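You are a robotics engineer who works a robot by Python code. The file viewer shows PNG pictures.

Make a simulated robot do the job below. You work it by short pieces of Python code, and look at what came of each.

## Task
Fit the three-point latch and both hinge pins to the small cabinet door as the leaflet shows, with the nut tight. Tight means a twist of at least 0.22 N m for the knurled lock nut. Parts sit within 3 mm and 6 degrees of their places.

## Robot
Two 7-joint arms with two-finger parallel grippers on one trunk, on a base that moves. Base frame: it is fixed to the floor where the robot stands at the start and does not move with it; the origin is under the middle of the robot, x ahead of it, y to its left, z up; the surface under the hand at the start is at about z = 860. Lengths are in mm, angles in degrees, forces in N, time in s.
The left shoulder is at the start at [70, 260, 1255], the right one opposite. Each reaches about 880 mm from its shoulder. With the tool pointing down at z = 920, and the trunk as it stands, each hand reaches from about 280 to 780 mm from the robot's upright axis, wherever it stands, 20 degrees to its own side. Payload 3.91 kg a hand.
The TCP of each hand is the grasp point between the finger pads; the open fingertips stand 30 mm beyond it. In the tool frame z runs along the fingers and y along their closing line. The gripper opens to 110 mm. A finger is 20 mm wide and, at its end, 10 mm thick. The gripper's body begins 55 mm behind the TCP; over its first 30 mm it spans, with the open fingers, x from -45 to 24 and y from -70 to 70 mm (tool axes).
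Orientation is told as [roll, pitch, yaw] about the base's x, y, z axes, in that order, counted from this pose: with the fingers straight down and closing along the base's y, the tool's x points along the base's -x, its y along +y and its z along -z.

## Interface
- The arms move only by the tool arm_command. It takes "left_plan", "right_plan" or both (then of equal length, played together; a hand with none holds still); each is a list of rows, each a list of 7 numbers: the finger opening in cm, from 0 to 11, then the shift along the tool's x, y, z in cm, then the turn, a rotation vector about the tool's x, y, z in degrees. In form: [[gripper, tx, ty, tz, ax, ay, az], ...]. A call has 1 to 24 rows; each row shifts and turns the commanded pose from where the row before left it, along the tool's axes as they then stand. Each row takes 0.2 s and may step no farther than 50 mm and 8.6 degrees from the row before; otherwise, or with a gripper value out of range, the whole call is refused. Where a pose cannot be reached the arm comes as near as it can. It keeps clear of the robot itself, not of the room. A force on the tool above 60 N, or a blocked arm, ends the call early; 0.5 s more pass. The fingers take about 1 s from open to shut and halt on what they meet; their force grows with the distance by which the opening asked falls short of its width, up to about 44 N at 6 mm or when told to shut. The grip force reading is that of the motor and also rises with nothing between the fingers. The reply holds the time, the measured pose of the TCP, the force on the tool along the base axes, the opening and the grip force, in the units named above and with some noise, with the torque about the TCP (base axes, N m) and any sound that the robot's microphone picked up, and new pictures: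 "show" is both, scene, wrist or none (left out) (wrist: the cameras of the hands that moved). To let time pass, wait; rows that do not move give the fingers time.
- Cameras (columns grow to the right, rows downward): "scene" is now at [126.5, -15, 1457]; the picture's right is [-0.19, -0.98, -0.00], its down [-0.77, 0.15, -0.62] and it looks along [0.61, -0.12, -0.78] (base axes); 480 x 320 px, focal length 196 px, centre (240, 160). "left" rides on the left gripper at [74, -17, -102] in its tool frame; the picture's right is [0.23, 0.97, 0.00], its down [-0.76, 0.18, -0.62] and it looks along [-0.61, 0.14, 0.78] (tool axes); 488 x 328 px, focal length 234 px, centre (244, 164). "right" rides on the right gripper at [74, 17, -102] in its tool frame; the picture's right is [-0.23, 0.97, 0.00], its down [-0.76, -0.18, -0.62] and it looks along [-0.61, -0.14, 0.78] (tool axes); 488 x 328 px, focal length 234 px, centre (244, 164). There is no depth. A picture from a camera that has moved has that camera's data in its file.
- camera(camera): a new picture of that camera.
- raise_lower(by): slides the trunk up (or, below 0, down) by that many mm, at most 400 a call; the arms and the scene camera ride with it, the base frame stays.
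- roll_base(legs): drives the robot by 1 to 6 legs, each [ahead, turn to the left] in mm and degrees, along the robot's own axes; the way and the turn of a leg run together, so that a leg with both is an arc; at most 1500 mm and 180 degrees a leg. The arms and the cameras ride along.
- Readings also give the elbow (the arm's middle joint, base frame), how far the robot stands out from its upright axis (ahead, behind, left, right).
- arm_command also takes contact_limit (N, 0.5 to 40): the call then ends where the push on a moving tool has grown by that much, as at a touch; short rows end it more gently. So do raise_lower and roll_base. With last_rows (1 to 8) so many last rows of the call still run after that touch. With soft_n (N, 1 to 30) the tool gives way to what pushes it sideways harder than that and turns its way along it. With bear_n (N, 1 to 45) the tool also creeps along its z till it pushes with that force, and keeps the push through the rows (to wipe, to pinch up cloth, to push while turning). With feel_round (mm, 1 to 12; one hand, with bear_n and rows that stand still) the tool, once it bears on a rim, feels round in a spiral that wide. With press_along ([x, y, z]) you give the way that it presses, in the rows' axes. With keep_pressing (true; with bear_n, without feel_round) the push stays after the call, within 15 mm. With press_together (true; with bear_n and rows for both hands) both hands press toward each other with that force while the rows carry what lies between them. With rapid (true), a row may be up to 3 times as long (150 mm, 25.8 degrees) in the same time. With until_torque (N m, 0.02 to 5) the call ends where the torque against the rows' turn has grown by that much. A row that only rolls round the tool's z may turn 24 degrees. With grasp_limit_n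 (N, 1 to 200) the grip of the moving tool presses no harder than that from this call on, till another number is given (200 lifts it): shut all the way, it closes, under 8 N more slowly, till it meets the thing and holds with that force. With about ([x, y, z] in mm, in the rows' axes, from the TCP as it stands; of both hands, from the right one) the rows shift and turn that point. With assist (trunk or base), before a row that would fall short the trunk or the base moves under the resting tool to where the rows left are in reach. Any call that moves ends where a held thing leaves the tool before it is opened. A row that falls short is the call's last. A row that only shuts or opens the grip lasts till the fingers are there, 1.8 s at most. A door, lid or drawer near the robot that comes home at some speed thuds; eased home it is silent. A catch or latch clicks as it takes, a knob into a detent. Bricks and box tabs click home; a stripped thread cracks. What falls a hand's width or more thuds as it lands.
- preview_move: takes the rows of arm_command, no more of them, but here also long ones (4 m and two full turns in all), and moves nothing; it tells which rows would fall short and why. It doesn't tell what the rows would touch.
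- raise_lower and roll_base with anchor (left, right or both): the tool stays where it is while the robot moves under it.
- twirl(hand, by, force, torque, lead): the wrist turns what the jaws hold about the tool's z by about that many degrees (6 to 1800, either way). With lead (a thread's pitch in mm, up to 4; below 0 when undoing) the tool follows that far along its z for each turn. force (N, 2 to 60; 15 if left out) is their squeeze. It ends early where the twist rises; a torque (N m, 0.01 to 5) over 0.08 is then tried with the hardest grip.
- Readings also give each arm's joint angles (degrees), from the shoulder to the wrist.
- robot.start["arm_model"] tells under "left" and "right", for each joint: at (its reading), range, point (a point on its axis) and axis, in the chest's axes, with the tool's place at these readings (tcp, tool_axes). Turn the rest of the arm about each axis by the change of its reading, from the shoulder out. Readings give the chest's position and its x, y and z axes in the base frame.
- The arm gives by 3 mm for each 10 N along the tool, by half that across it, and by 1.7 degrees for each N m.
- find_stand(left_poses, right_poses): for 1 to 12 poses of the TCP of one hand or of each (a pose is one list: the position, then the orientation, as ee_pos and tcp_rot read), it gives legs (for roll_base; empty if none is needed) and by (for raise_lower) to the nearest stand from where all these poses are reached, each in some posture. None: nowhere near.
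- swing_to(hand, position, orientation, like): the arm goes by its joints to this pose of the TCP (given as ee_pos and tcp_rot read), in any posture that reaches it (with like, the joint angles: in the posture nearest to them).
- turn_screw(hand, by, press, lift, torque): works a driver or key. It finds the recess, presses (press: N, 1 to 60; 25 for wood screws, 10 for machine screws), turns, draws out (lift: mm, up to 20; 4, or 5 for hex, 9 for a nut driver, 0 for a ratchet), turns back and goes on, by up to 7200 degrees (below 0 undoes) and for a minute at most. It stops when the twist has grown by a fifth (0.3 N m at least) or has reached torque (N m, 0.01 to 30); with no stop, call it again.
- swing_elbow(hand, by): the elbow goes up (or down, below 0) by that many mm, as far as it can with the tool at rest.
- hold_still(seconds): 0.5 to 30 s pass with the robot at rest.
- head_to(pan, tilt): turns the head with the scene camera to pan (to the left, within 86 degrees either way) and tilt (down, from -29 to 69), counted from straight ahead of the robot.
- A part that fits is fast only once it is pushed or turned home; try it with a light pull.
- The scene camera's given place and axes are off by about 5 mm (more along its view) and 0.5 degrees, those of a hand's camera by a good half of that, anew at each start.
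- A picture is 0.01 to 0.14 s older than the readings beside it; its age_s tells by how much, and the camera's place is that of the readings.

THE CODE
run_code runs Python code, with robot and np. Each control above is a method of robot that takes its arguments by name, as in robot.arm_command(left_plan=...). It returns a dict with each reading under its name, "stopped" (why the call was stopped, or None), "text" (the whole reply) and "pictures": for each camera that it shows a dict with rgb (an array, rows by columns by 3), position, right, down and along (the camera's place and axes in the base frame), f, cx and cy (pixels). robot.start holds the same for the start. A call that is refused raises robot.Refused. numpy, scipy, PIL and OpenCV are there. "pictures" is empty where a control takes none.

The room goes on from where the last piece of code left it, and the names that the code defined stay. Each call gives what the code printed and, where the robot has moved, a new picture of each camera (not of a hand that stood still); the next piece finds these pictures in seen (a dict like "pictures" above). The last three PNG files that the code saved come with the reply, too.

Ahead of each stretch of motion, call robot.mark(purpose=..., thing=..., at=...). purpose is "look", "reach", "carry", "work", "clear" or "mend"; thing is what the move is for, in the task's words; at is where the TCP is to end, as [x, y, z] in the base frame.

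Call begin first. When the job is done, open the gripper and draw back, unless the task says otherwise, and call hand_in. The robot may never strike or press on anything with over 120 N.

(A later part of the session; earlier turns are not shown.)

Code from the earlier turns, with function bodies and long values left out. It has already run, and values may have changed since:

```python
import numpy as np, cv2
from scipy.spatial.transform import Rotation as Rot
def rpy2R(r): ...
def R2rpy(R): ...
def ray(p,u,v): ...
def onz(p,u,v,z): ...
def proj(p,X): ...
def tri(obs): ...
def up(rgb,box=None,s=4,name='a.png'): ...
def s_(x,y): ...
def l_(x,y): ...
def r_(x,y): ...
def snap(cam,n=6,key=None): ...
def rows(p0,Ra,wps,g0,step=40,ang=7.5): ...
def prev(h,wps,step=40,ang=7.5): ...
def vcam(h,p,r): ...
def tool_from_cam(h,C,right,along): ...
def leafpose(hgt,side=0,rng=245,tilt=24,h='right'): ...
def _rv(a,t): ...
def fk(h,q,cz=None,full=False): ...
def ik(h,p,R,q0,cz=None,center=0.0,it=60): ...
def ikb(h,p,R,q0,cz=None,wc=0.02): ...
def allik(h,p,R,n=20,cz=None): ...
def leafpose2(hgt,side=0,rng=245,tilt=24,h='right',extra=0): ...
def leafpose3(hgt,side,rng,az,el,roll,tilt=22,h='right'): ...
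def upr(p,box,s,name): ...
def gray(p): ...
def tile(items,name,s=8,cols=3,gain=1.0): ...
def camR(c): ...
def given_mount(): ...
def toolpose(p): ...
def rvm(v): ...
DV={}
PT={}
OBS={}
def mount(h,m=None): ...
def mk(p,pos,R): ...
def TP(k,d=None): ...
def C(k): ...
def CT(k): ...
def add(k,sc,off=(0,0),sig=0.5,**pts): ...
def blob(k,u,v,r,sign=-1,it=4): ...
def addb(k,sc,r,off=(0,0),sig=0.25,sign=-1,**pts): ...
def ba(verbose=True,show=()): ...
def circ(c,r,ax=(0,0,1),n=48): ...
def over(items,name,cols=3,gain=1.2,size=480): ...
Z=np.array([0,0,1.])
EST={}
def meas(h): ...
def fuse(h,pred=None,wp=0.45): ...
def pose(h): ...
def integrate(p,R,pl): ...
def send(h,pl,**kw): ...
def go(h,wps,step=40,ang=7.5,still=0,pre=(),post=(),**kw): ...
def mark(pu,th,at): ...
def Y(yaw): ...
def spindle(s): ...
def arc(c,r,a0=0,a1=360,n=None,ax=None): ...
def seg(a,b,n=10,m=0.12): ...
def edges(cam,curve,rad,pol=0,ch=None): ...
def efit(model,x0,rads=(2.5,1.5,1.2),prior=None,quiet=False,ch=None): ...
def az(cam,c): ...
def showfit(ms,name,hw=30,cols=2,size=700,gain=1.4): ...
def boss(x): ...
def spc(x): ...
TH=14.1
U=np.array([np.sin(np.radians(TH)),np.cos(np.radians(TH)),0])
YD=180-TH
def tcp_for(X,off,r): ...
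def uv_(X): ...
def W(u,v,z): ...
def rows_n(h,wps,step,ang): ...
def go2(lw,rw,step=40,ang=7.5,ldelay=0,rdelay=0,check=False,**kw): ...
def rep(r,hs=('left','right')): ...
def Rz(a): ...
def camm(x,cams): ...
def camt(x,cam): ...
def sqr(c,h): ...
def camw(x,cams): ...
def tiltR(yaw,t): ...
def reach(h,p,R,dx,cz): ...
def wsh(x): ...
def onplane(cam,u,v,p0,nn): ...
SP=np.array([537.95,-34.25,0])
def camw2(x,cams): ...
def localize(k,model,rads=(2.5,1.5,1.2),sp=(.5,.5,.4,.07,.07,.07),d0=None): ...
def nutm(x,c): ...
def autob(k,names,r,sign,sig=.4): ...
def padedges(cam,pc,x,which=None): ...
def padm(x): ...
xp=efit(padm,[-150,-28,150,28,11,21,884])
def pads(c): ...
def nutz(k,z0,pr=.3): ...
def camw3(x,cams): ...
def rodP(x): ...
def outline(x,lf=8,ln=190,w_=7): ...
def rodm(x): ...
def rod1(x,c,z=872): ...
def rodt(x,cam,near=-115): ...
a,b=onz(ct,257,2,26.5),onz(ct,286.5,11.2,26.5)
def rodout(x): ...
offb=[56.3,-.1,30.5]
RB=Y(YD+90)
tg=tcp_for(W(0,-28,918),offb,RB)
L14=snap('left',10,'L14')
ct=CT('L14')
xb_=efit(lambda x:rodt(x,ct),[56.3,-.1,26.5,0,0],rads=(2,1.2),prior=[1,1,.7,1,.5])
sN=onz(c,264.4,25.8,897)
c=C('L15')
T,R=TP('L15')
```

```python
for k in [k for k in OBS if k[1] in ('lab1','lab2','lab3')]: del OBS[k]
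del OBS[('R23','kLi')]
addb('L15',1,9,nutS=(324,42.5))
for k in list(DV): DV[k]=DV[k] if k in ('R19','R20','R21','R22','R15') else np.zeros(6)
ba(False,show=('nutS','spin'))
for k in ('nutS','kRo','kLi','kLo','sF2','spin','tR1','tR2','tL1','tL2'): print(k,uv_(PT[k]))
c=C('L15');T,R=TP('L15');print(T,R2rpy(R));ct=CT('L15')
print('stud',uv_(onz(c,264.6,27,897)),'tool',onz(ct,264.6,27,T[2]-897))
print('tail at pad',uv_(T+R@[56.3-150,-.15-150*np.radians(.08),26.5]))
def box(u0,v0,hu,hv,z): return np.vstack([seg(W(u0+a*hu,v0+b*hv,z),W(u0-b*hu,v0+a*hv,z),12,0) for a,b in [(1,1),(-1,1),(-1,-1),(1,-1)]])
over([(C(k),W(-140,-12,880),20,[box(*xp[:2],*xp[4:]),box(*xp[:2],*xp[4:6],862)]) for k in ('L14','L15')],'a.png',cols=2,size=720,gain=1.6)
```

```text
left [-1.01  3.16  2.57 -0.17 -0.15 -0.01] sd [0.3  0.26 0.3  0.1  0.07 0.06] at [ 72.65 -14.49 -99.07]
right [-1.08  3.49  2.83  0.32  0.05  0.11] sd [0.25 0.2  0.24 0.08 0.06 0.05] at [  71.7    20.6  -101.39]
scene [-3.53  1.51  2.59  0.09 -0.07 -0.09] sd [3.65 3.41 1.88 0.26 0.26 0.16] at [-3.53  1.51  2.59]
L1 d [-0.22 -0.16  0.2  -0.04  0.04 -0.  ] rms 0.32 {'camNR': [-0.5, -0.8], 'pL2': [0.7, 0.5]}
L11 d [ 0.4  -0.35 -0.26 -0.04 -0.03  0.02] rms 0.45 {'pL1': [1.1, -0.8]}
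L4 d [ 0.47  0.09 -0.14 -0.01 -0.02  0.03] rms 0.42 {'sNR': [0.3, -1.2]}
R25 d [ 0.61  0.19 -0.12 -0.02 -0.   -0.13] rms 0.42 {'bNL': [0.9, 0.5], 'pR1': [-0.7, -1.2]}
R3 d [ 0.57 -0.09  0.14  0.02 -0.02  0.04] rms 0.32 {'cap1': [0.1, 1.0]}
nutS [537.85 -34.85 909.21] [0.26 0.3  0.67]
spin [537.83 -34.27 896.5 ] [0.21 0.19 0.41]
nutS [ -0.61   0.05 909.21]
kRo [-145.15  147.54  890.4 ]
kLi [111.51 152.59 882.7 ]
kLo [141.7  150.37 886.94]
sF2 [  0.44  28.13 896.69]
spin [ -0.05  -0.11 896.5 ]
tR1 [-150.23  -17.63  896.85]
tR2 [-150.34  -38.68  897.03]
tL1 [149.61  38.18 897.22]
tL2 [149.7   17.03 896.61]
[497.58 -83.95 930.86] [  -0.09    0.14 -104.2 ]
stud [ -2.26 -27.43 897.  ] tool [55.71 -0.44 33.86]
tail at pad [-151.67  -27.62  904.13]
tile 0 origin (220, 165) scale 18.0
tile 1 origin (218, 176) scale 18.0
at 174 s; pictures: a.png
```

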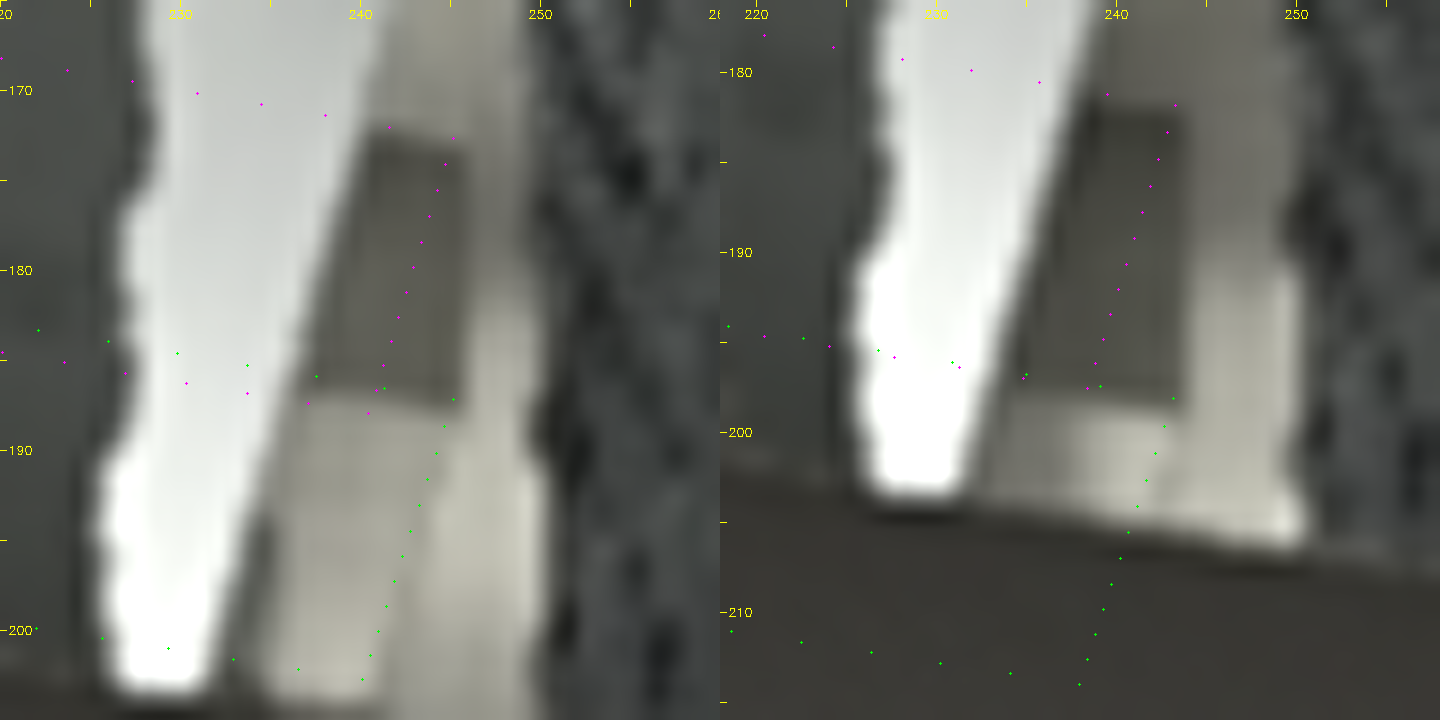

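```python
EST['left']=TP('L15')
r=send('left',[[0,-.06,-.033,.1,0,0,0]]+[[0,0,0,.15,0,0,0]]*13,contact_limit=4)
L16=snap('left',10,'L16');ct=CT('L16');S7=snap('scene',10,'S7');T,R=TP('L16')
over([(ct,(255,100),110,[m[1] for m in rodt(xb_,ct)]),(C('S7'),T+R@[-70,0,26],45,[T+rodout(xb_)@R.T])],'a.png',cols=2,size=720,gain=1.3)
```

```text
left t 176.7 pos [496.4, -83.6, 915.4] rot [-0.2, -0.2, -104.2] F [-0.7, -0.5, 0.1] T [0.02, -0.03, 0.0] w 12.9 gf 44.3 J [95, -15, -112, 88, -67, 6, 88]
  NOTE: stopped in row 13 (left hand): the force on the tool changed by as much as was asked; the commanded pose now lies on the row's line, as far along as the tool got {}
   est [496.57 -84.11 915.85] [  -0.14   -0.14 -104.27]
tile 0 origin (145, -10) scale 3.273
tile 1 origin (222, 150) scale 8.0
at 177 s; pictures: scene, left, a.png
```

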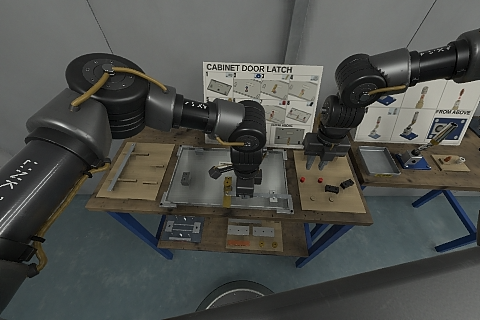

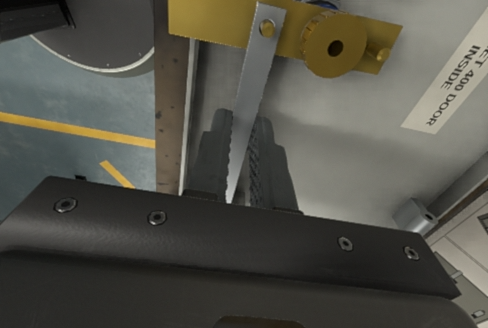

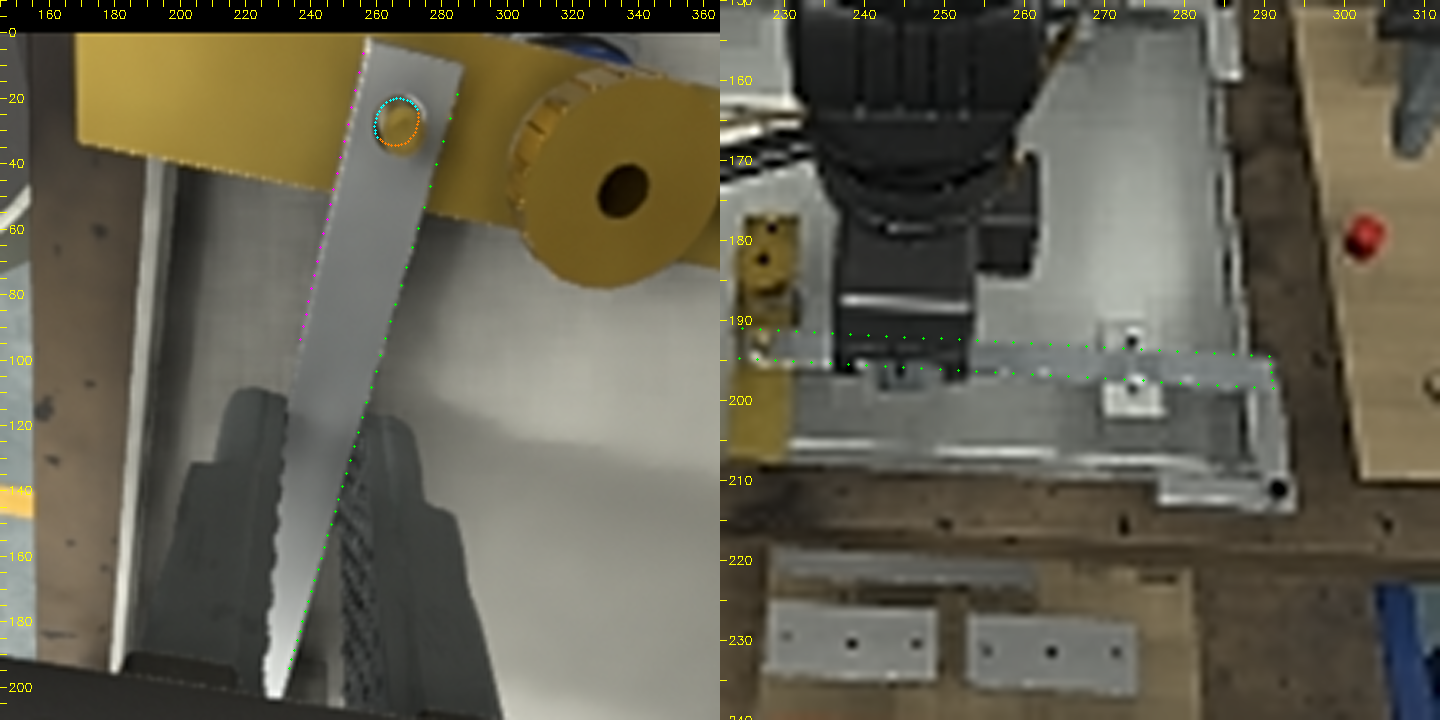

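```python
p=pose('left')[0]
mark('clear','latch rod',p+55*Z)
r=go('left',[(p+20*Z,None,24,20),(p+58*Z+15*U,None,24)],pre=[[2.4,0,0,0,0,0,0]])
L17=snap('left',10,'L17')
mark('reach','second latch rod',W(389,109,906))
r=go('left',[(W(200,60,985),Y(YD+30),24),(W(380,107,960),Y(YD),24),(W(389,109,925),Y(YD),24,12)])
L18=snap('left',10,'L18');c=C('L18')
up(L17,(0,0,488,240),3,'a.png');up(L18,(0,0,488,240),3,'b.png')
```

```text
left t 178.2 pos [498.9, -69.5, 974.1] rot [-0.1, -0.1, -104.5] F [-0.4, -0.8, -0.7] T [0.01, 0.0, 0.02] w 24.0 gf 0.1 J [100, -11, -107, 93, -70, 9, 90]
   est [500.02 -69.45 973.8 ] [  -0.08   -0.1  -104.33]
left t 182.0 pos [736.7, 316.0, 925.6] rot [-0.3, -0.1, 166.2] F [-0.2, -0.1, -0.1] T [-0.01, 0.03, 0.01] w 24.0 gf 0.0 J [94, 18, -126, 50, -64, 25, -68]
   est [737.87 316.35 925.39] [ -0.12  -0.01 166.06]
at 182 s; pictures: scene, left, a.png, b.png
```

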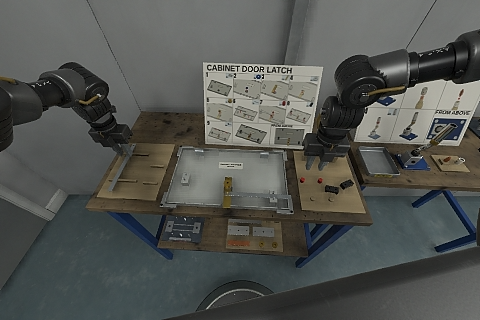

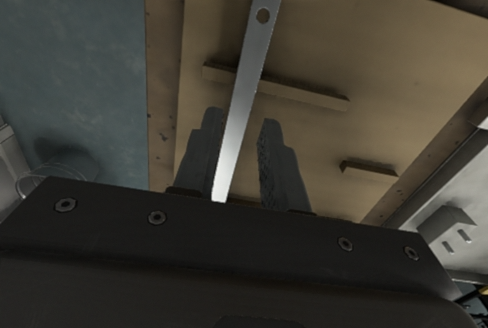

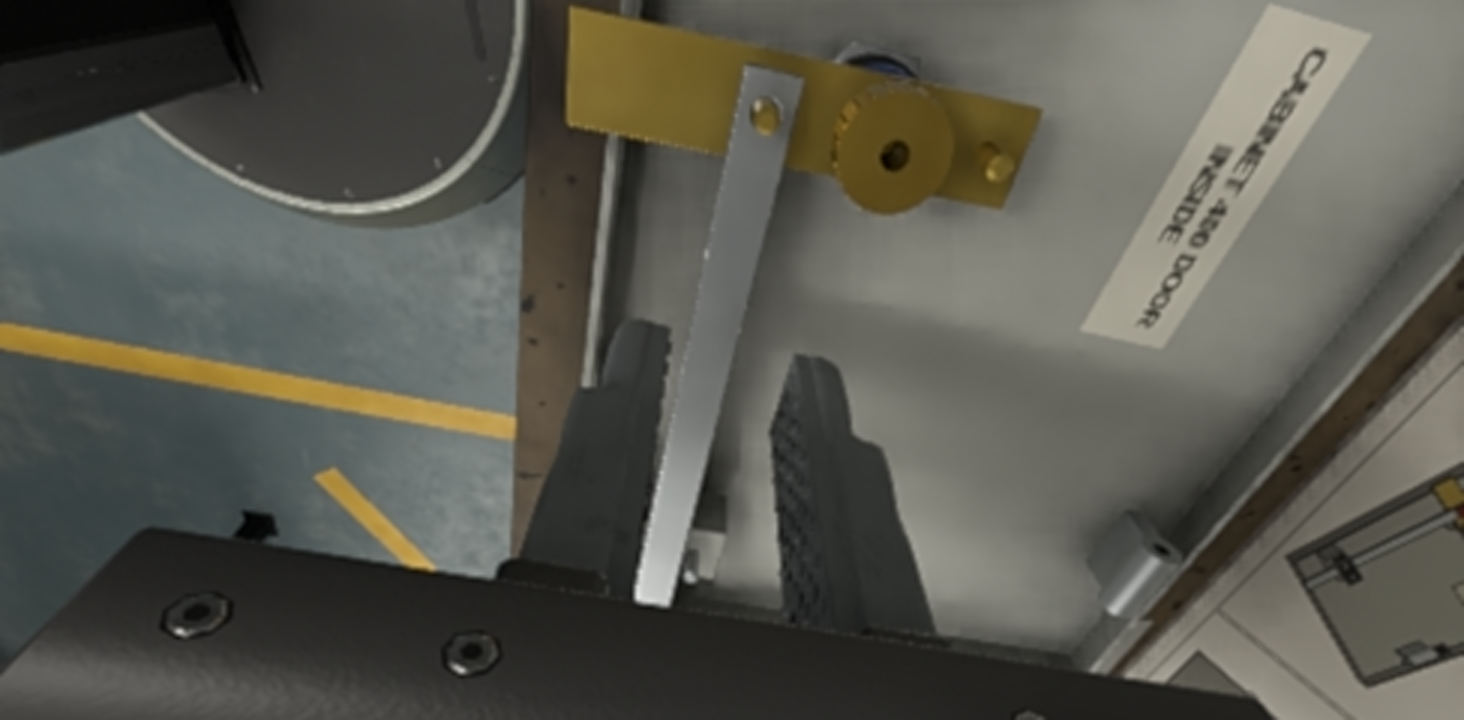

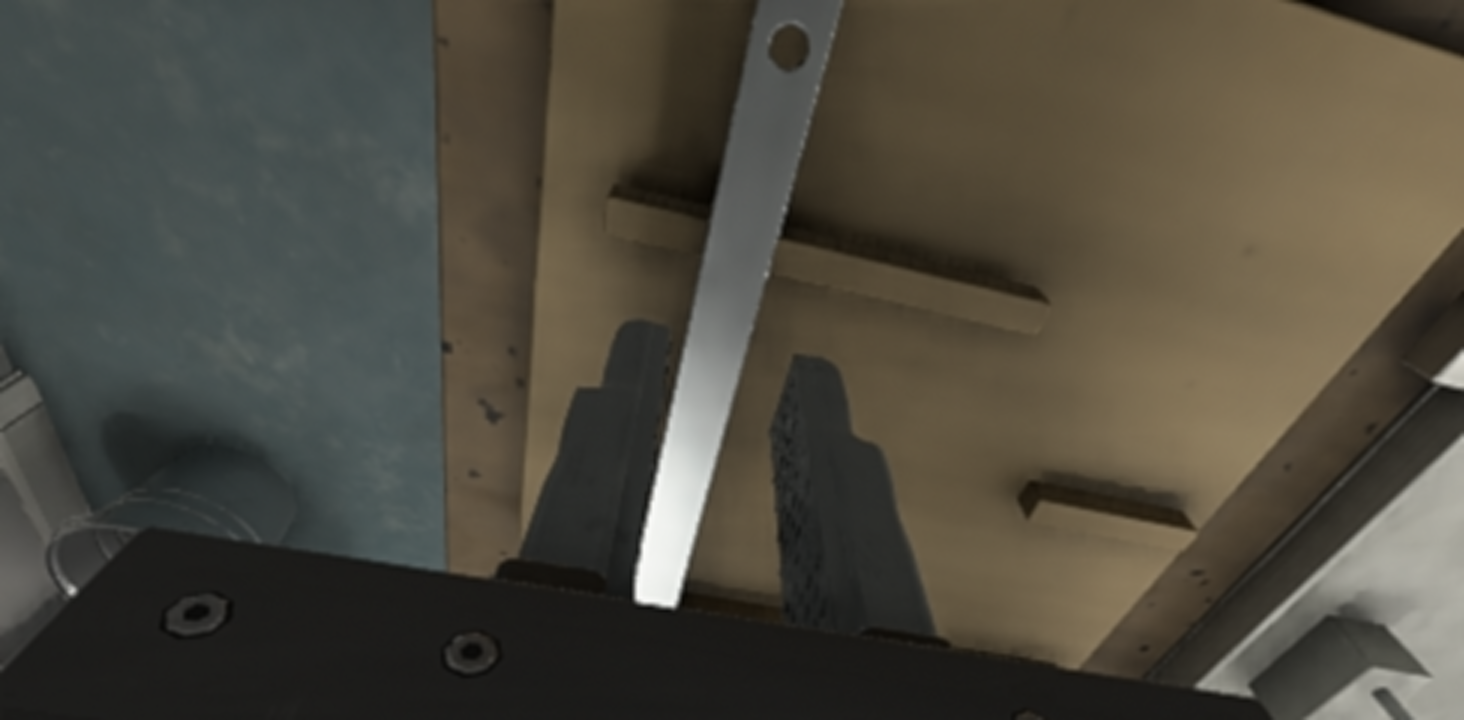

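```python
xa=efit(lambda x:rod1(x,c,882),[*uv_(onz(c,789/3,47/3,882))[:2],0]);EST['left']=TP('L18');print(uv_(EST['left'][0]))
P_=rodP(np.r_[xa[0],xa[1],882,xa[2]]);g=P_(-57.5,0);print(uv_(g));YA=YD+xa[2]
r=go('left',[(g+32*Z,Y(YA),24,4),(g+24*Z,None,24,2.7)],contact_limit=5)
L19=snap('left',10,'L19');c=C('L19');xa=efit(lambda x:rod1(x,c,882),xa);T,R=TP('L19');print(R.T@(W(xa[0],xa[1],882)-T))
if not r['stopped']:
    r=send('left',[[0]*7])
    p=pose('left')[0]
    mark('carry','second latch rod',W(58,28,912))
    r=go('left',[(p+8*Z,None,0,4),(p+30*Z,None,0,11),(p+58*Z-10*U,None,0,18)])
    L20=snap('left',10,'L20');ct=CT('L20');S8=snap('scene',10,'S8')
    xa_=efit(lambda x:rodt(x,ct),[*onz(ct,*proj(CT('L19'),R.T@(W(xa[0],xa[1],882)-T)),24),0,0],rads=(3,2,1.2),prior=[2,2,.7,1,.5])
    T,R=TP('L20')
    over([(ct,(244,100),110,[m[1] for m in rodt(xa_,ct)]),(C('S8'),T+R@[-70,0,26],36,[T+rodout(xa_)@R.T])],'a.png',cols=2,size=720,gain=1.5)
```

```text
fit [390.49 167.03  -0.17] n 93 of 95 rms px 0.26 sd [0.05 0.06 0.08]
[388.53 108.06 925.71]
[390.65 109.53 882.  ]
left t 183.6 pos [740.8, 317.6, 906.5] rot [-0.2, 0.0, 165.8] F [0.0, -0.1, 0.9] T [0.02, 0.02, 0.04] w 24.0 gf 0.0 J [92, 17, -128, 47, -62, 25, -69]
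   est [739.73 317.91 906.1 ] [ -0.07   0.02 165.77]
fit [390.51 167.63  -0.09] n 94 of 95 rms px 0.33 sd [0.04 0.08 0.07]
[57.4   0.2  24.22]
left t 184.4 pos [740.4, 318.3, 906.4] rot [0.4, 0.0, 165.7] F [0.4, -0.2, 0.3] T [-0.01, 0.0, -0.02] w 13.0 gf 44.0 J [92, 18, -128, 47, -62, 26, -69]
  NOTE: None {'left_mean force': [-0.27, -0.18, -0.02], 'right_mean force': [-0.08, -0.12, -0.13]}
   est [739.92 318.25 906.33] [  0.18   0.03 165.76]
left t 186.0 pos [736.2, 308.4, 964.6] rot [0.3, 0.3, 165.7] F [0.3, -0.4, -0.7] T [-0.03, -0.04, 0.02] w 13.0 gf 44.4 J [98, 19, -125, 53, -67, 25, -67]
   est [737.01 308.37 964.69] [  0.24   0.14 165.74]
fit [57.27 -0.22 23.58  0.08 -0.13] n 89 of 99 rms px 0.43 sd [0.11 0.1  0.72 0.12 0.53]
tile 0 origin (134, -10) scale 3.273
tile 1 origin (78, 126) scale 10.0
at 186 s; pictures: scene, left, a.png
```

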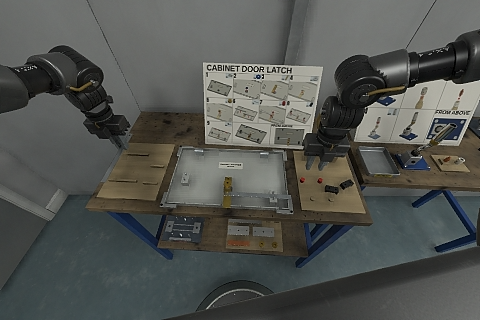

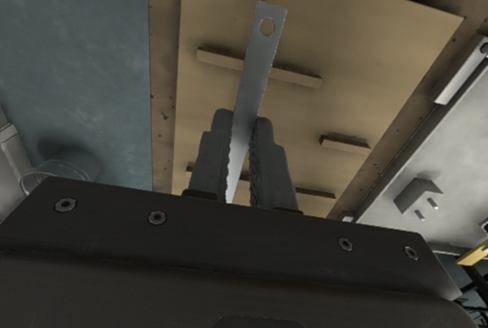

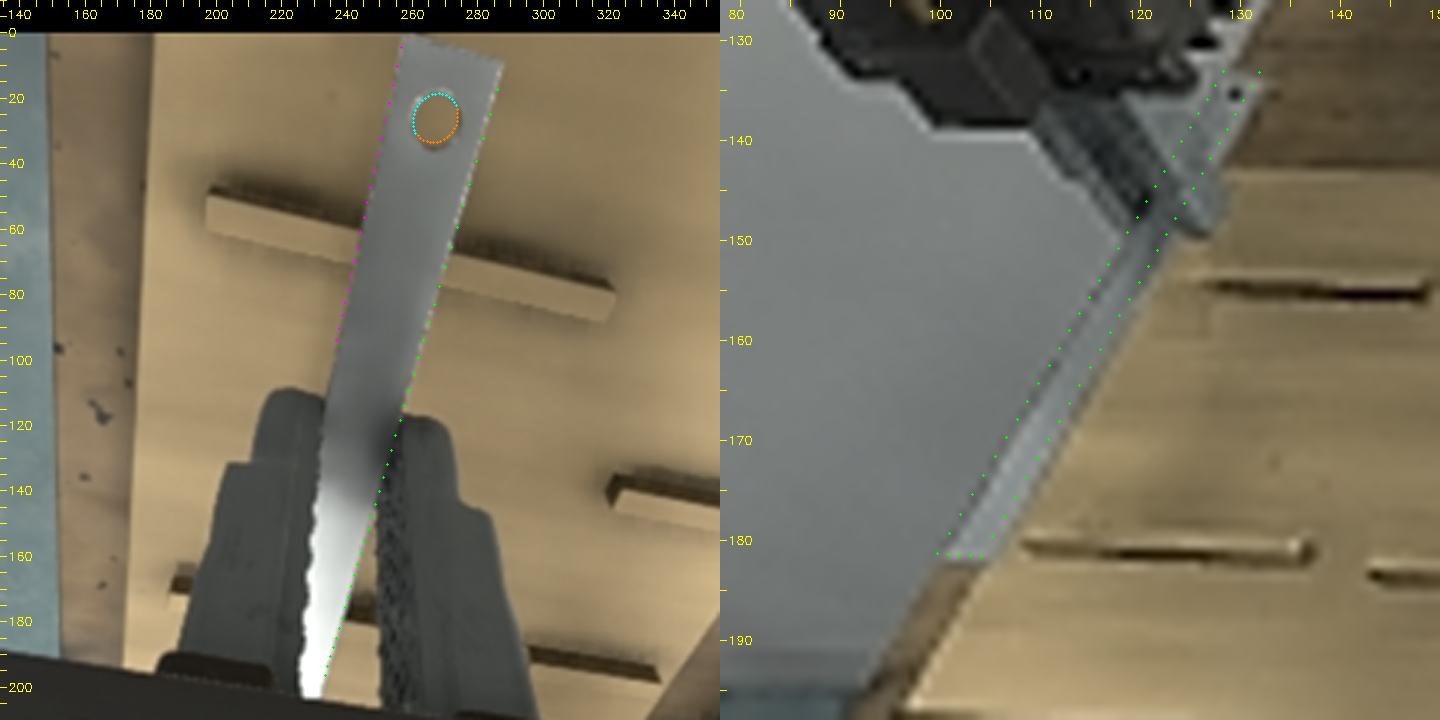

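```python
offa=[57.25,-.15,28];RA=Y(YD-90);sF=W(0.9,28,0)
r=go('left',[(W(200,62,968),Y(YD-48),0,30),(W(66,30,955),RA,0,28),(tcp_for(sF+910*Z,offa,RA),RA,0,10),(tcp_for(sF+902*Z,offa,RA),RA,0,2.7)])
L21=snap('left',10,'L21');ct=CT('L21')
xa_=efit(lambda x:rodt(x,ct),xa_,rads=(2,1.2),prior=[1,1,.5,1,.3])
autob('L21',['nutS'],9,-1,.3);ba(False)
c=C('L21');T,R=TP('L21');print(DV['L21'],'tail',uv_(T+R@[57.25-150,xa_[1]-150*np.radians(xa_[3]),24]))
over([(c,sF+897*Z,16,[arc(sF+897*Z,2.2),T+R@[57.25,-.15,T[2]-897]]),(c,W(140,12,880),22,[box(*xp[2:4],*xp[4:]),box(*xp[2:4],*xp[4:6],862)])],'a.png',cols=2,size=720,gain=1.6)
up(L21,(0,0,488,240),3,'b.png')
```

```text
left t 189.9 pos [577.3, 15.6, 928.5] rot [0.0, -0.2, 75.8] F [0.0, 0.3, -0.3] T [-0.03, -0.01, -0.04] w 13.0 gf 43.7 J [101, -3, -122, 89, -58, 12, -102]
   est [576.75  16.42 928.88] [ 0.08 -0.22 75.81]
fit [57.42 -0.11 24.21 -0.02 -0.15] n 77 of 99 rms px 0.43 sd [0.11 0.1  0.79 0.11 0.3 ]
L21 nutS 1.82 1.82
left [-0.95  3.02  2.62 -0.18 -0.16 -0.02] sd [0.3  0.26 0.3  0.1  0.07 0.06] at [ 72.65 -14.54 -99.09]
right [-1.08  3.49  2.83  0.32  0.05  0.11] sd [0.25 0.2  0.24 0.08 0.06 0.05] at [  71.71   20.6  -101.39]
scene [-3.53  1.51  2.57  0.09 -0.07 -0.09] sd [3.65 3.41 1.88 0.26 0.26 0.16] at [-3.53  1.51  2.57]
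L1 d [-0.22 -0.16  0.2  -0.04  0.04 -0.01] rms 0.32 {'camNR': [-0.5, -0.8], 'pL2': [0.7, 0.5]}
L11 d [ 0.4  -0.35 -0.26 -0.04 -0.03  0.02] rms 0.45 {'pL1': [1.1, -0.8]}
L4 d [ 0.44  0.07 -0.13 -0.02 -0.02  0.03] rms 0.42 {'sNR': [0.3, -1.2]}
R25 d [ 0.61  0.2  -0.12 -0.02 -0.   -0.13] rms 0.42 {'bNL': [0.9, 0.5], 'pR1': [-0.7, -1.2]}
R3 d [ 0.57 -0.09  0.14  0.02 -0.02  0.05] rms 0.32 {'cap1': [0.1, 1.0]}
Traceback (most recent call last):
  File "code68", line 7, in <module>
    c=C('L21');T,R=TP('L21');print(DV['L21'],'tail',uv_(T+R@[57.25-150,xa_[1]-150*np.radians(xa_[3]),24]))
                                   ~~^^^^^^^
KeyError: 'L21'
at 190 s; pictures: scene, left
```

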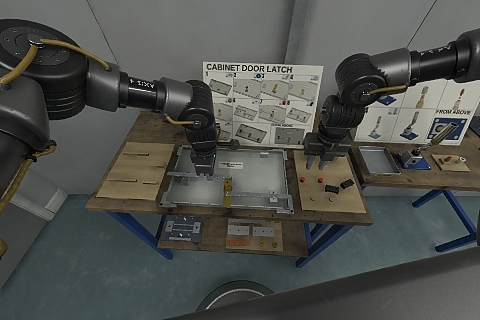

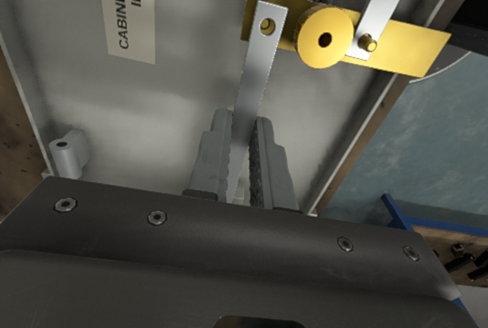

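```python
addb('L21',1,9,nutS=(325,40));addb('L21',1,5,kLi=(62.5,144.5))
addb('L17',3,6.5,nutS=(894,156));addb('L17',3,3.3,kRi=(1160,549));addb('L15',1,3.5,kRi=(418.5,204.5));addb('L16',1,3.5,kRi=(429.5,216.5));addb('L16',1,10,nutS=(335.3,48.3))
ba(False,show=('nutS','kRi','kLi'))
for k in ('nutS','kRo','kRi','kLi','kLo'): print(k,uv_(PT[k]))
c=C('L21');T,R=TP('L21');print(DV['L21'],'tail',uv_(T+R@[57.25-150,xa_[1]-150*np.radians(xa_[3]),24]))
over([(c,sF+897*Z,16,[arc(sF+897*Z,2.2),T+R@[57.25,-.15,T[2]-897]]),(c,W(140,12,880),22,[box(*xp[2:4],*xp[4:]),box(*xp[2:4],*xp[4:6],862)])],'a.png',cols=2,size=720,gain=1.3)
up(L21,(0,0,488,240),3,'b.png')
```

```text
left [-0.96  2.9   2.54 -0.16 -0.15 -0.02] sd [0.28 0.26 0.29 0.09 0.07 0.06] at [ 72.65 -14.66 -99.16]
right [-1.13  3.46  2.8   0.34  0.06  0.1 ] sd [0.24 0.2  0.24 0.08 0.06 0.05] at [  71.66   20.57 -101.41]
scene [-3.55  1.37  2.52  0.07 -0.07 -0.12] sd [3.65 3.4  1.88 0.26 0.26 0.15] at [-3.55  1.37  2.52]
L1 d [-0.26 -0.14  0.21 -0.04  0.04 -0.01] rms 0.32 {'camNR': [-0.5, -0.8], 'pL2': [0.8, 0.5]}
L11 d [ 0.38 -0.33 -0.26 -0.04 -0.02  0.02] rms 0.45 {'pL1': [1.1, -0.8]}
L4 d [ 0.38  0.05 -0.15 -0.02 -0.02  0.03] rms 0.41 {'sNR': [0.3, -1.1]}
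R25 d [ 0.59  0.22 -0.12 -0.02  0.   -0.14] rms 0.43 {'bNL': [0.9, 0.5], 'pR1': [-0.7, -1.3]}
R3 d [ 0.59 -0.09  0.14  0.03 -0.02  0.04] rms 0.31 {'cap1': [0.1, 1.0]}
kLi [713.76  38.57 880.93] [1.53 1.25 1.69]
kRi [ 656.11 -175.94  885.49] [1.8  1.97 1.81]
nutS [537.6  -34.58 909.05] [0.19 0.18 0.51]
nutS [ -0.4   -0.26 909.05]
kRo [-145.09  147.5   890.34]
kRi [-108.63  149.12  885.49]
kLi [113.46 152.77 880.93]
kLo [141.82 150.45 886.98]
[ 0.59 -0.39 -0.04 -0.   -0.02 -0.  ] tail [151.18  26.22 905.17]
tile 0 origin (247, 7) scale 22.5
tile 1 origin (215, 174) scale 16.364
at 190 s; pictures: a.png, b.png
```

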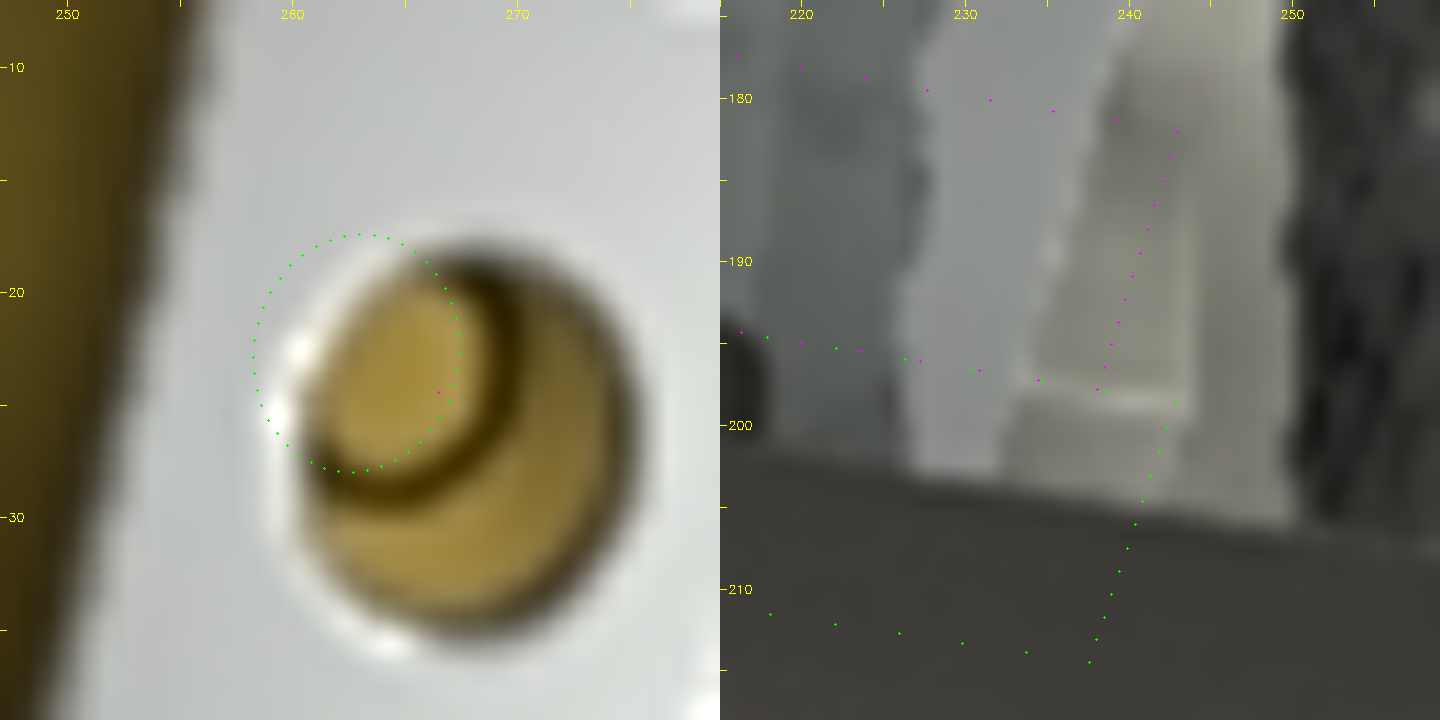

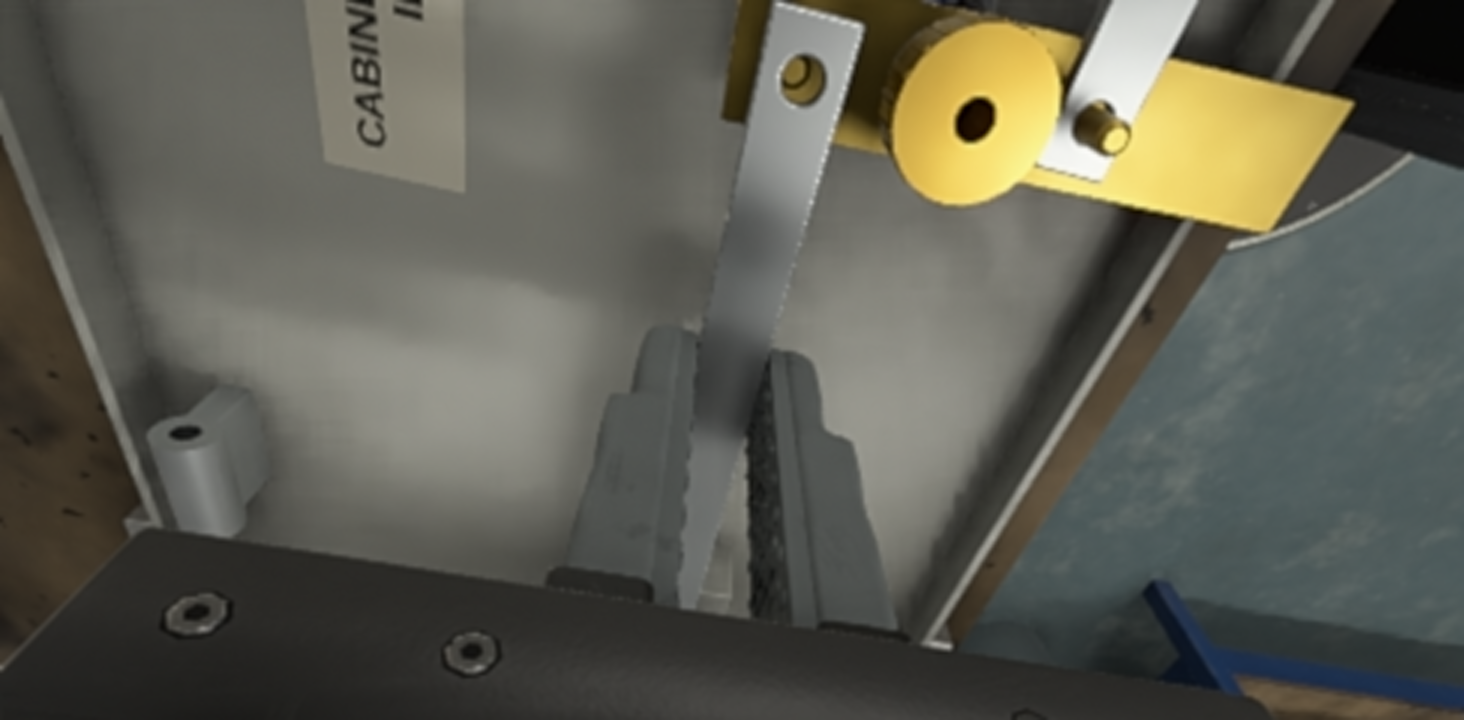

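```python
EST['left']=TP('L21');tp=onz(CT('L21'),264.4,23.0,T[2]-897);d=(tp[:2]-[57.35,-.13])/10;print(tp,uv_(onz(c,264.4,23,897)))
r=send('left',[[0,d[0],d[1],.1,0,0,0]]+[[0,0,0,.15,0,0,0]]*14,contact_limit=4)
L22=snap('left',10,'L22');ct=CT('L22');S9=snap('scene',10,'S9');T,R=TP('L22')
over([(ct,(255,100),110,[m[1] for m in rodt(xa_,ct)]),(C('S9'),T+R@[-70,0,26],45,[T+rodout(xa_)@R.T])],'a.png',cols=2,size=720,gain=1.2)
```

```text
[57.61 -1.32 31.81] [  0.82  27.24 897.  ]
left t 193.1 pos [580.1, 15.3, 914.1] rot [-0.1, -0.1, 75.8] F [0.6, 1.0, -0.4] T [-0.07, 0.01, 0.0] w 13.0 gf 44.1 J [100, -4, -123, 87, -57, 11, -103]
  NOTE: stopped in row 13 (left hand): the force on the tool changed by as much as was asked; the commanded pose now lies on the row's line, as far along as the tool got {}
   est [579.61  15.94 913.73] [-0.02 -0.13 75.8 ]
tile 0 origin (145, -10) scale 3.273
tile 1 origin (146, 132) scale 8.0
at 193 s; pictures: scene, left, a.png
```

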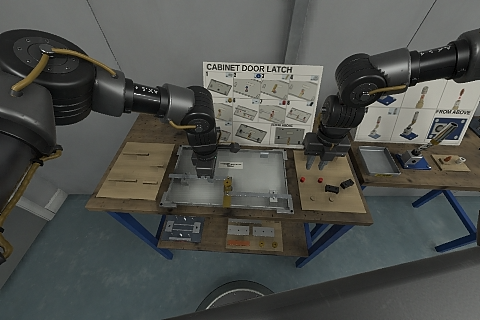

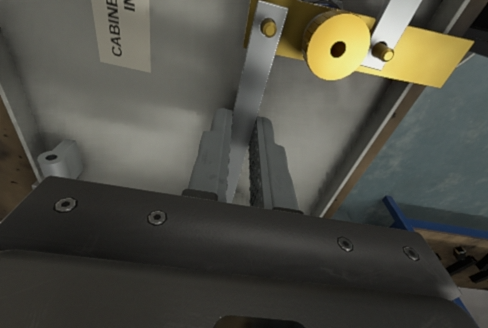

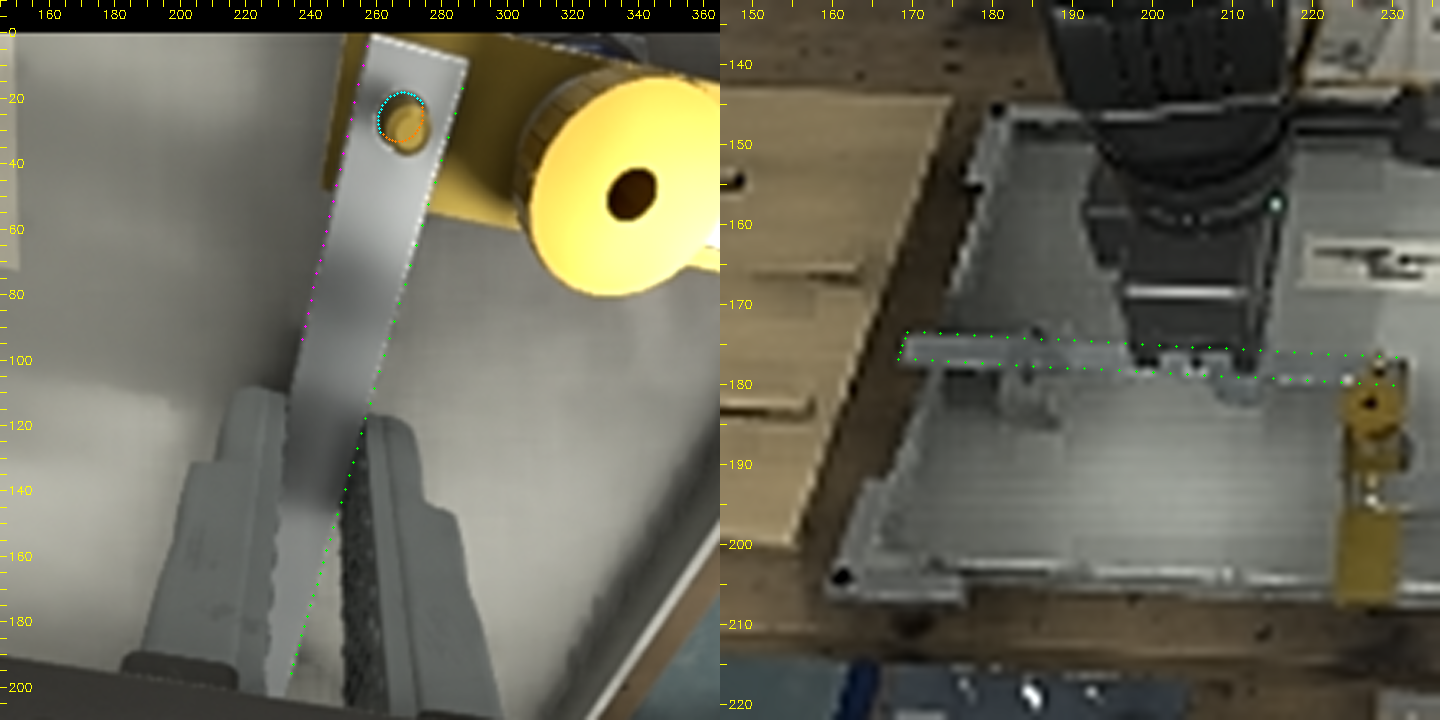

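```python
p=pose('left')[0]
mark('clear','second latch rod',W(340,20,1010))
r=go('left',[(p+20*Z,None,26,20),(p+55*Z+20*U,None,26),(W(190,45,985),None,60)],pre=[[2.6,0,0,0,0,0,0]])
L23=snap('left',10,'L23')
cp1=PT['cap1'];mark('reach','red cap',[cp1[0],cp1[1],902])
r=go2([(W(340,20,1010),None,60,22)],[([cp1[0],cp1[1],930],Y(YD),26,13),([cp1[0],cp1[1],914],None,26,6)])
R26=snap('right',10,'R26');c=C('R26')
def capm(x,c,r_=7,h_=12,up=Z):
    o=np.array(x[:3]);a=az(c,o);return [(c,arc(o,r_,a+100,a+260)),(c,arc(o-h_*up,r_,a-75,a+75))]
xk=efit(lambda x:capm(x,c,x[3],x[2]-868),[*cp1,7],prior=[2,2,.5,.5],ch=[1,-1,0.])
up(L23,(0,0,488,240),3,'a.png');over([(c,cp1,30,[m[1] for m in capm(xk,c,xk[3],xk[2]-868)])],'b.png',cols=1,size=600);print(TP('R26')[0])
```

```text
left t 195.2 pos [628.4, 139.6, 984.0] rot [0.0, 0.1, 75.6] F [-0.7, 0.2, 0.0] T [-0.01, -0.01, -0.01] w 60.2 gf 0.1 J [108, 12, -125, 92, -59, 17, -116]
   est [627.87 139.72 984.58] [-0.03 -0.05 75.74]
7 every row is in reach
left t 197.2 pos [640.2, 290.6, 1011.0] rot [0.0, 0.0, 75.6] F [0.1, -0.2, 0.7] T [0.02, 0.01, 0.0] w 60.2 gf 0.1 J [111, 30, -126, 92, -65, 17, -135]
right t 197.2 pos [517.8, -293.7, 915.2] rot [0.0, 0.0, 165.7] F [0.2, -0.7, -1.0] T [-0.06, 0.04, -0.03] w 25.5 gf 0.0 J [101, 40, -125, 117, -61, -4, -2]
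   est left [ 640.69  290.17 1010.47] [-0.02 -0.02 75.67]
   est right [ 517.69 -293.21  915.32] [ -0.07  -0.02 165.71]
fit [ 520.39 -293.75  880.96    7.06] n 38 of 38 rms px 0.22 sd [0.24 0.17 0.89 0.2 ]
tile 0 origin (207, 92) scale 10.0
[ 517.69 -293.21  915.32]
at 197 s; pictures: scene, right, left, a.png, b.png
```

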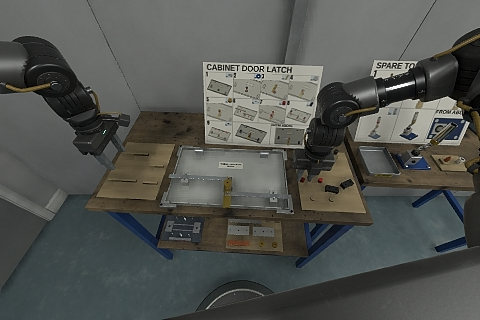

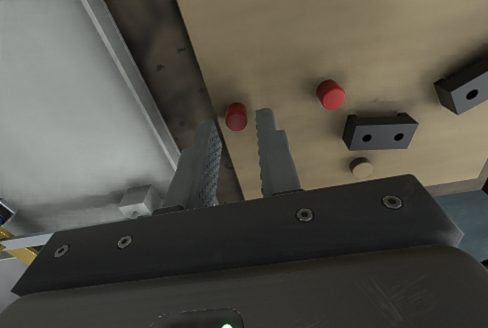

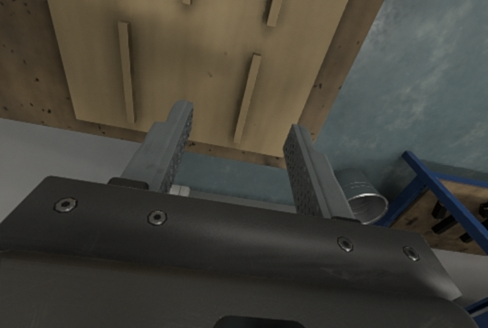

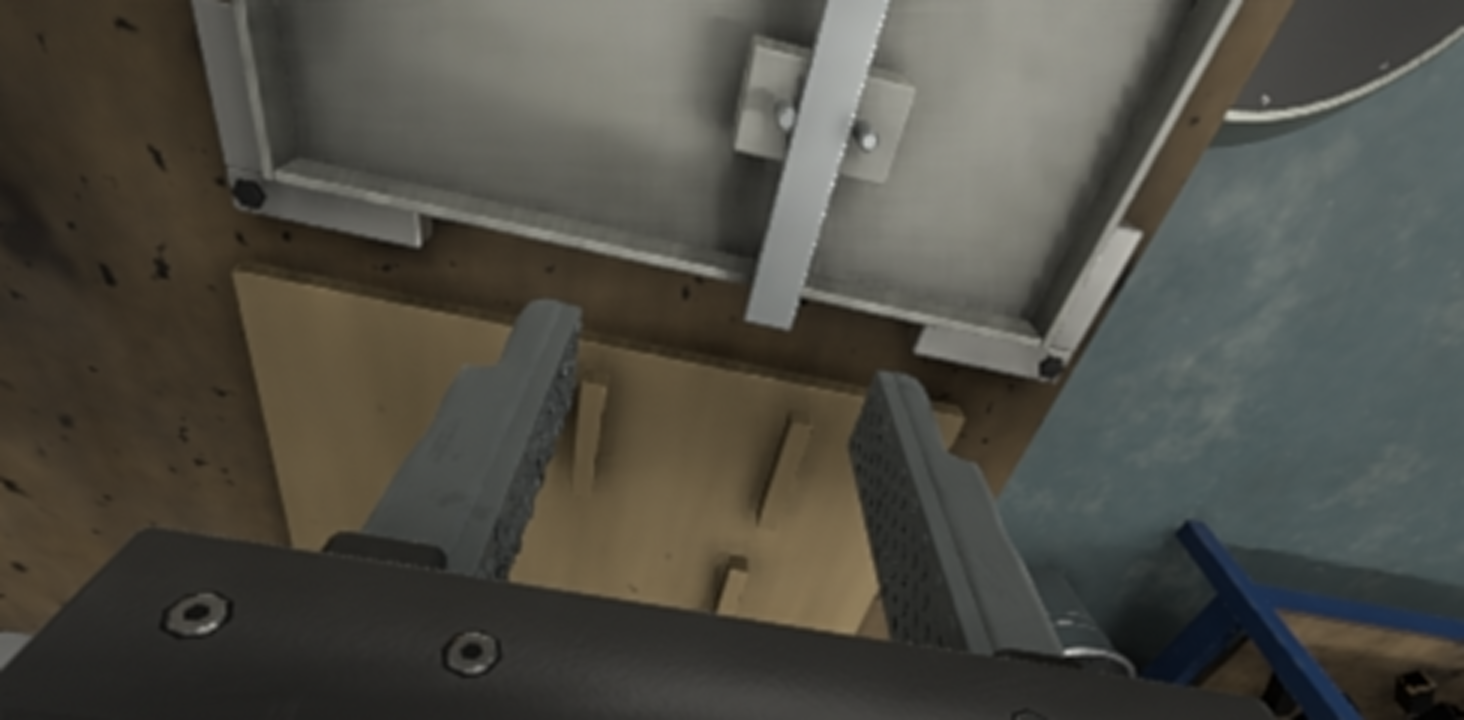

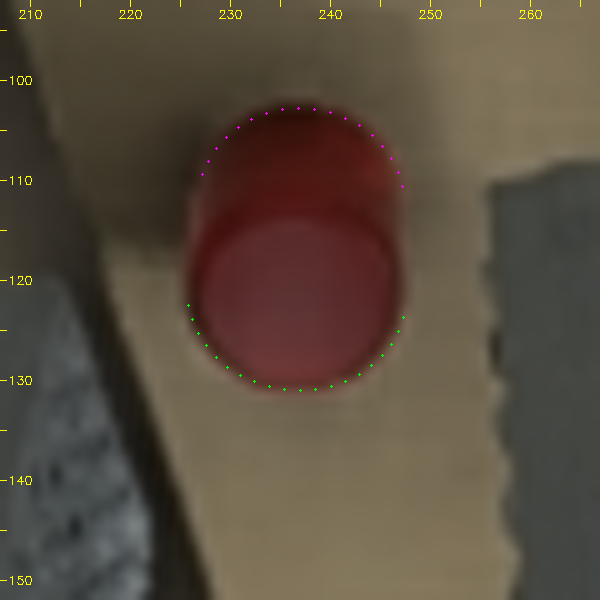

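```python
EST['right']=TP('R26')
r=go('right',[([xk[0],xk[1],906],Y(YD),26,5),([xk[0],xk[1],902],Y(YD),26,2)],post=[[0]*7],grasp_limit_n=35)
p=pose('right')[0]
mark('carry','red cap',W(-1.5,-28,923))
r=go('right',[(p+12*Z,None,0,12),(p+55*Z+25*U,None,0,30),(W(-40,-22,968),Y(YD),0),(W(-1.5,-28,962),Y(YD),0,20)])
R27=snap('right',10,'R27');ct=CT('R27')
def capt(x,ct): return [(ct,arc(x[:3],7.05,125,225)),(ct,arc(np.array(x[:3])+[0,0,13],7.05,-55,45))]
xk=efit(lambda x:capt(x,ct),[0,0,p[2]-881],prior=[2,.3,.4],ch=[1,-1,0.])
autob('R27',['nutS'],7,-1,.3);ba(False);ms=localize('R27',lambda c:pads(c)+[(c,arc(PT['nutS'],3.18))]);c=C('R27')
over([(c,W(0,-15,900),45,[arc(W(-1.5,-28,897),2.2),arc(W(-1.5,-28,888.5),3),arc(W(.8,27.6,897),2.2),arc(PT['nutS'],3.18),arc(PT['nutS'],12.35)]),(ct,[0,0,28],24,[m[1] for m in capt(xk,ct)])],'a.png',cols=2,size=720,gain=1)
up(R27,(0,0,488,240),3,'b.png')
```

```text
right t 199.2 pos [521.2, -295.4, 902.0] rot [-0.2, 0.4, 166.3] F [0.2, 0.0, 1.7] T [-0.03, 0.02, 0.01] w 13.2 gf 34.0 J [98, 41, -122, 116, -63, -6, -4]
   est [ 520.57 -294.13  902.83] [ -0.15   0.36 166.32]
right t 202.1 pos [510.2, -29.7, 962.7] rot [-0.1, 0.1, 165.8] F [0.0, -0.7, 0.0] T [0.0, 0.02, 0.0] w 13.2 gf 34.0 J [100, 3, -110, 106, -68, 4, 27]
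   est [510.42 -28.99 962.04] [ -0.04   0.02 165.84]
fit [-0.53 -0.42 21.72] n 23 of 24 rms px 0.31 sd [0.24 0.2  0.42]
R27 nutS 0.35 -0.55
left [-0.88  2.8   2.55 -0.16 -0.15 -0.02] sd [0.28 0.26 0.29 0.09 0.07 0.06] at [ 72.65 -14.66 -99.13]
right [-1.12  3.52  2.8   0.34  0.06  0.1 ] sd [0.24 0.2  0.24 0.08 0.06 0.05] at [  71.65   20.55 -101.38]
scene [-3.55  1.37  2.51  0.07 -0.07 -0.12] sd [3.65 3.4  1.87 0.26 0.26 0.15] at [-3.55  1.37  2.51]
L1 d [-0.26 -0.14  0.21 -0.04  0.04 -0.01] rms 0.32 {'camNR': [-0.5, -0.8], 'pL2': [0.8, 0.5]}
L11 d [ 0.37 -0.33 -0.26 -0.04 -0.02  0.02] rms 0.45 {'pL1': [1.1, -0.8]}
L4 d [ 0.36  0.03 -0.15 -0.02 -0.02  0.03] rms 0.42 {'sNR': [0.3, -1.2]}
R25 d [ 0.59  0.22 -0.12 -0.02  0.   -0.14] rms 0.43 {'bNL': [0.9, 0.5], 'pR1': [-0.7, -1.3]}
R3 d [ 0.59 -0.08  0.14  0.03 -0.02  0.04] rms 0.31 {'cap1': [0.1, 1.0]}
fit [-0.31  0.32 -0.77  0.13 -0.19 -0.11] n 102 of 115 rms px 0.3 sd [0.2  0.14 0.17 0.09 0.16 0.03]
tile 0 origin (187, 46) scale 8.0
tile 1 origin (214, 106) scale 15.0
at 202 s; pictures: scene, right, a.png, b.png
```

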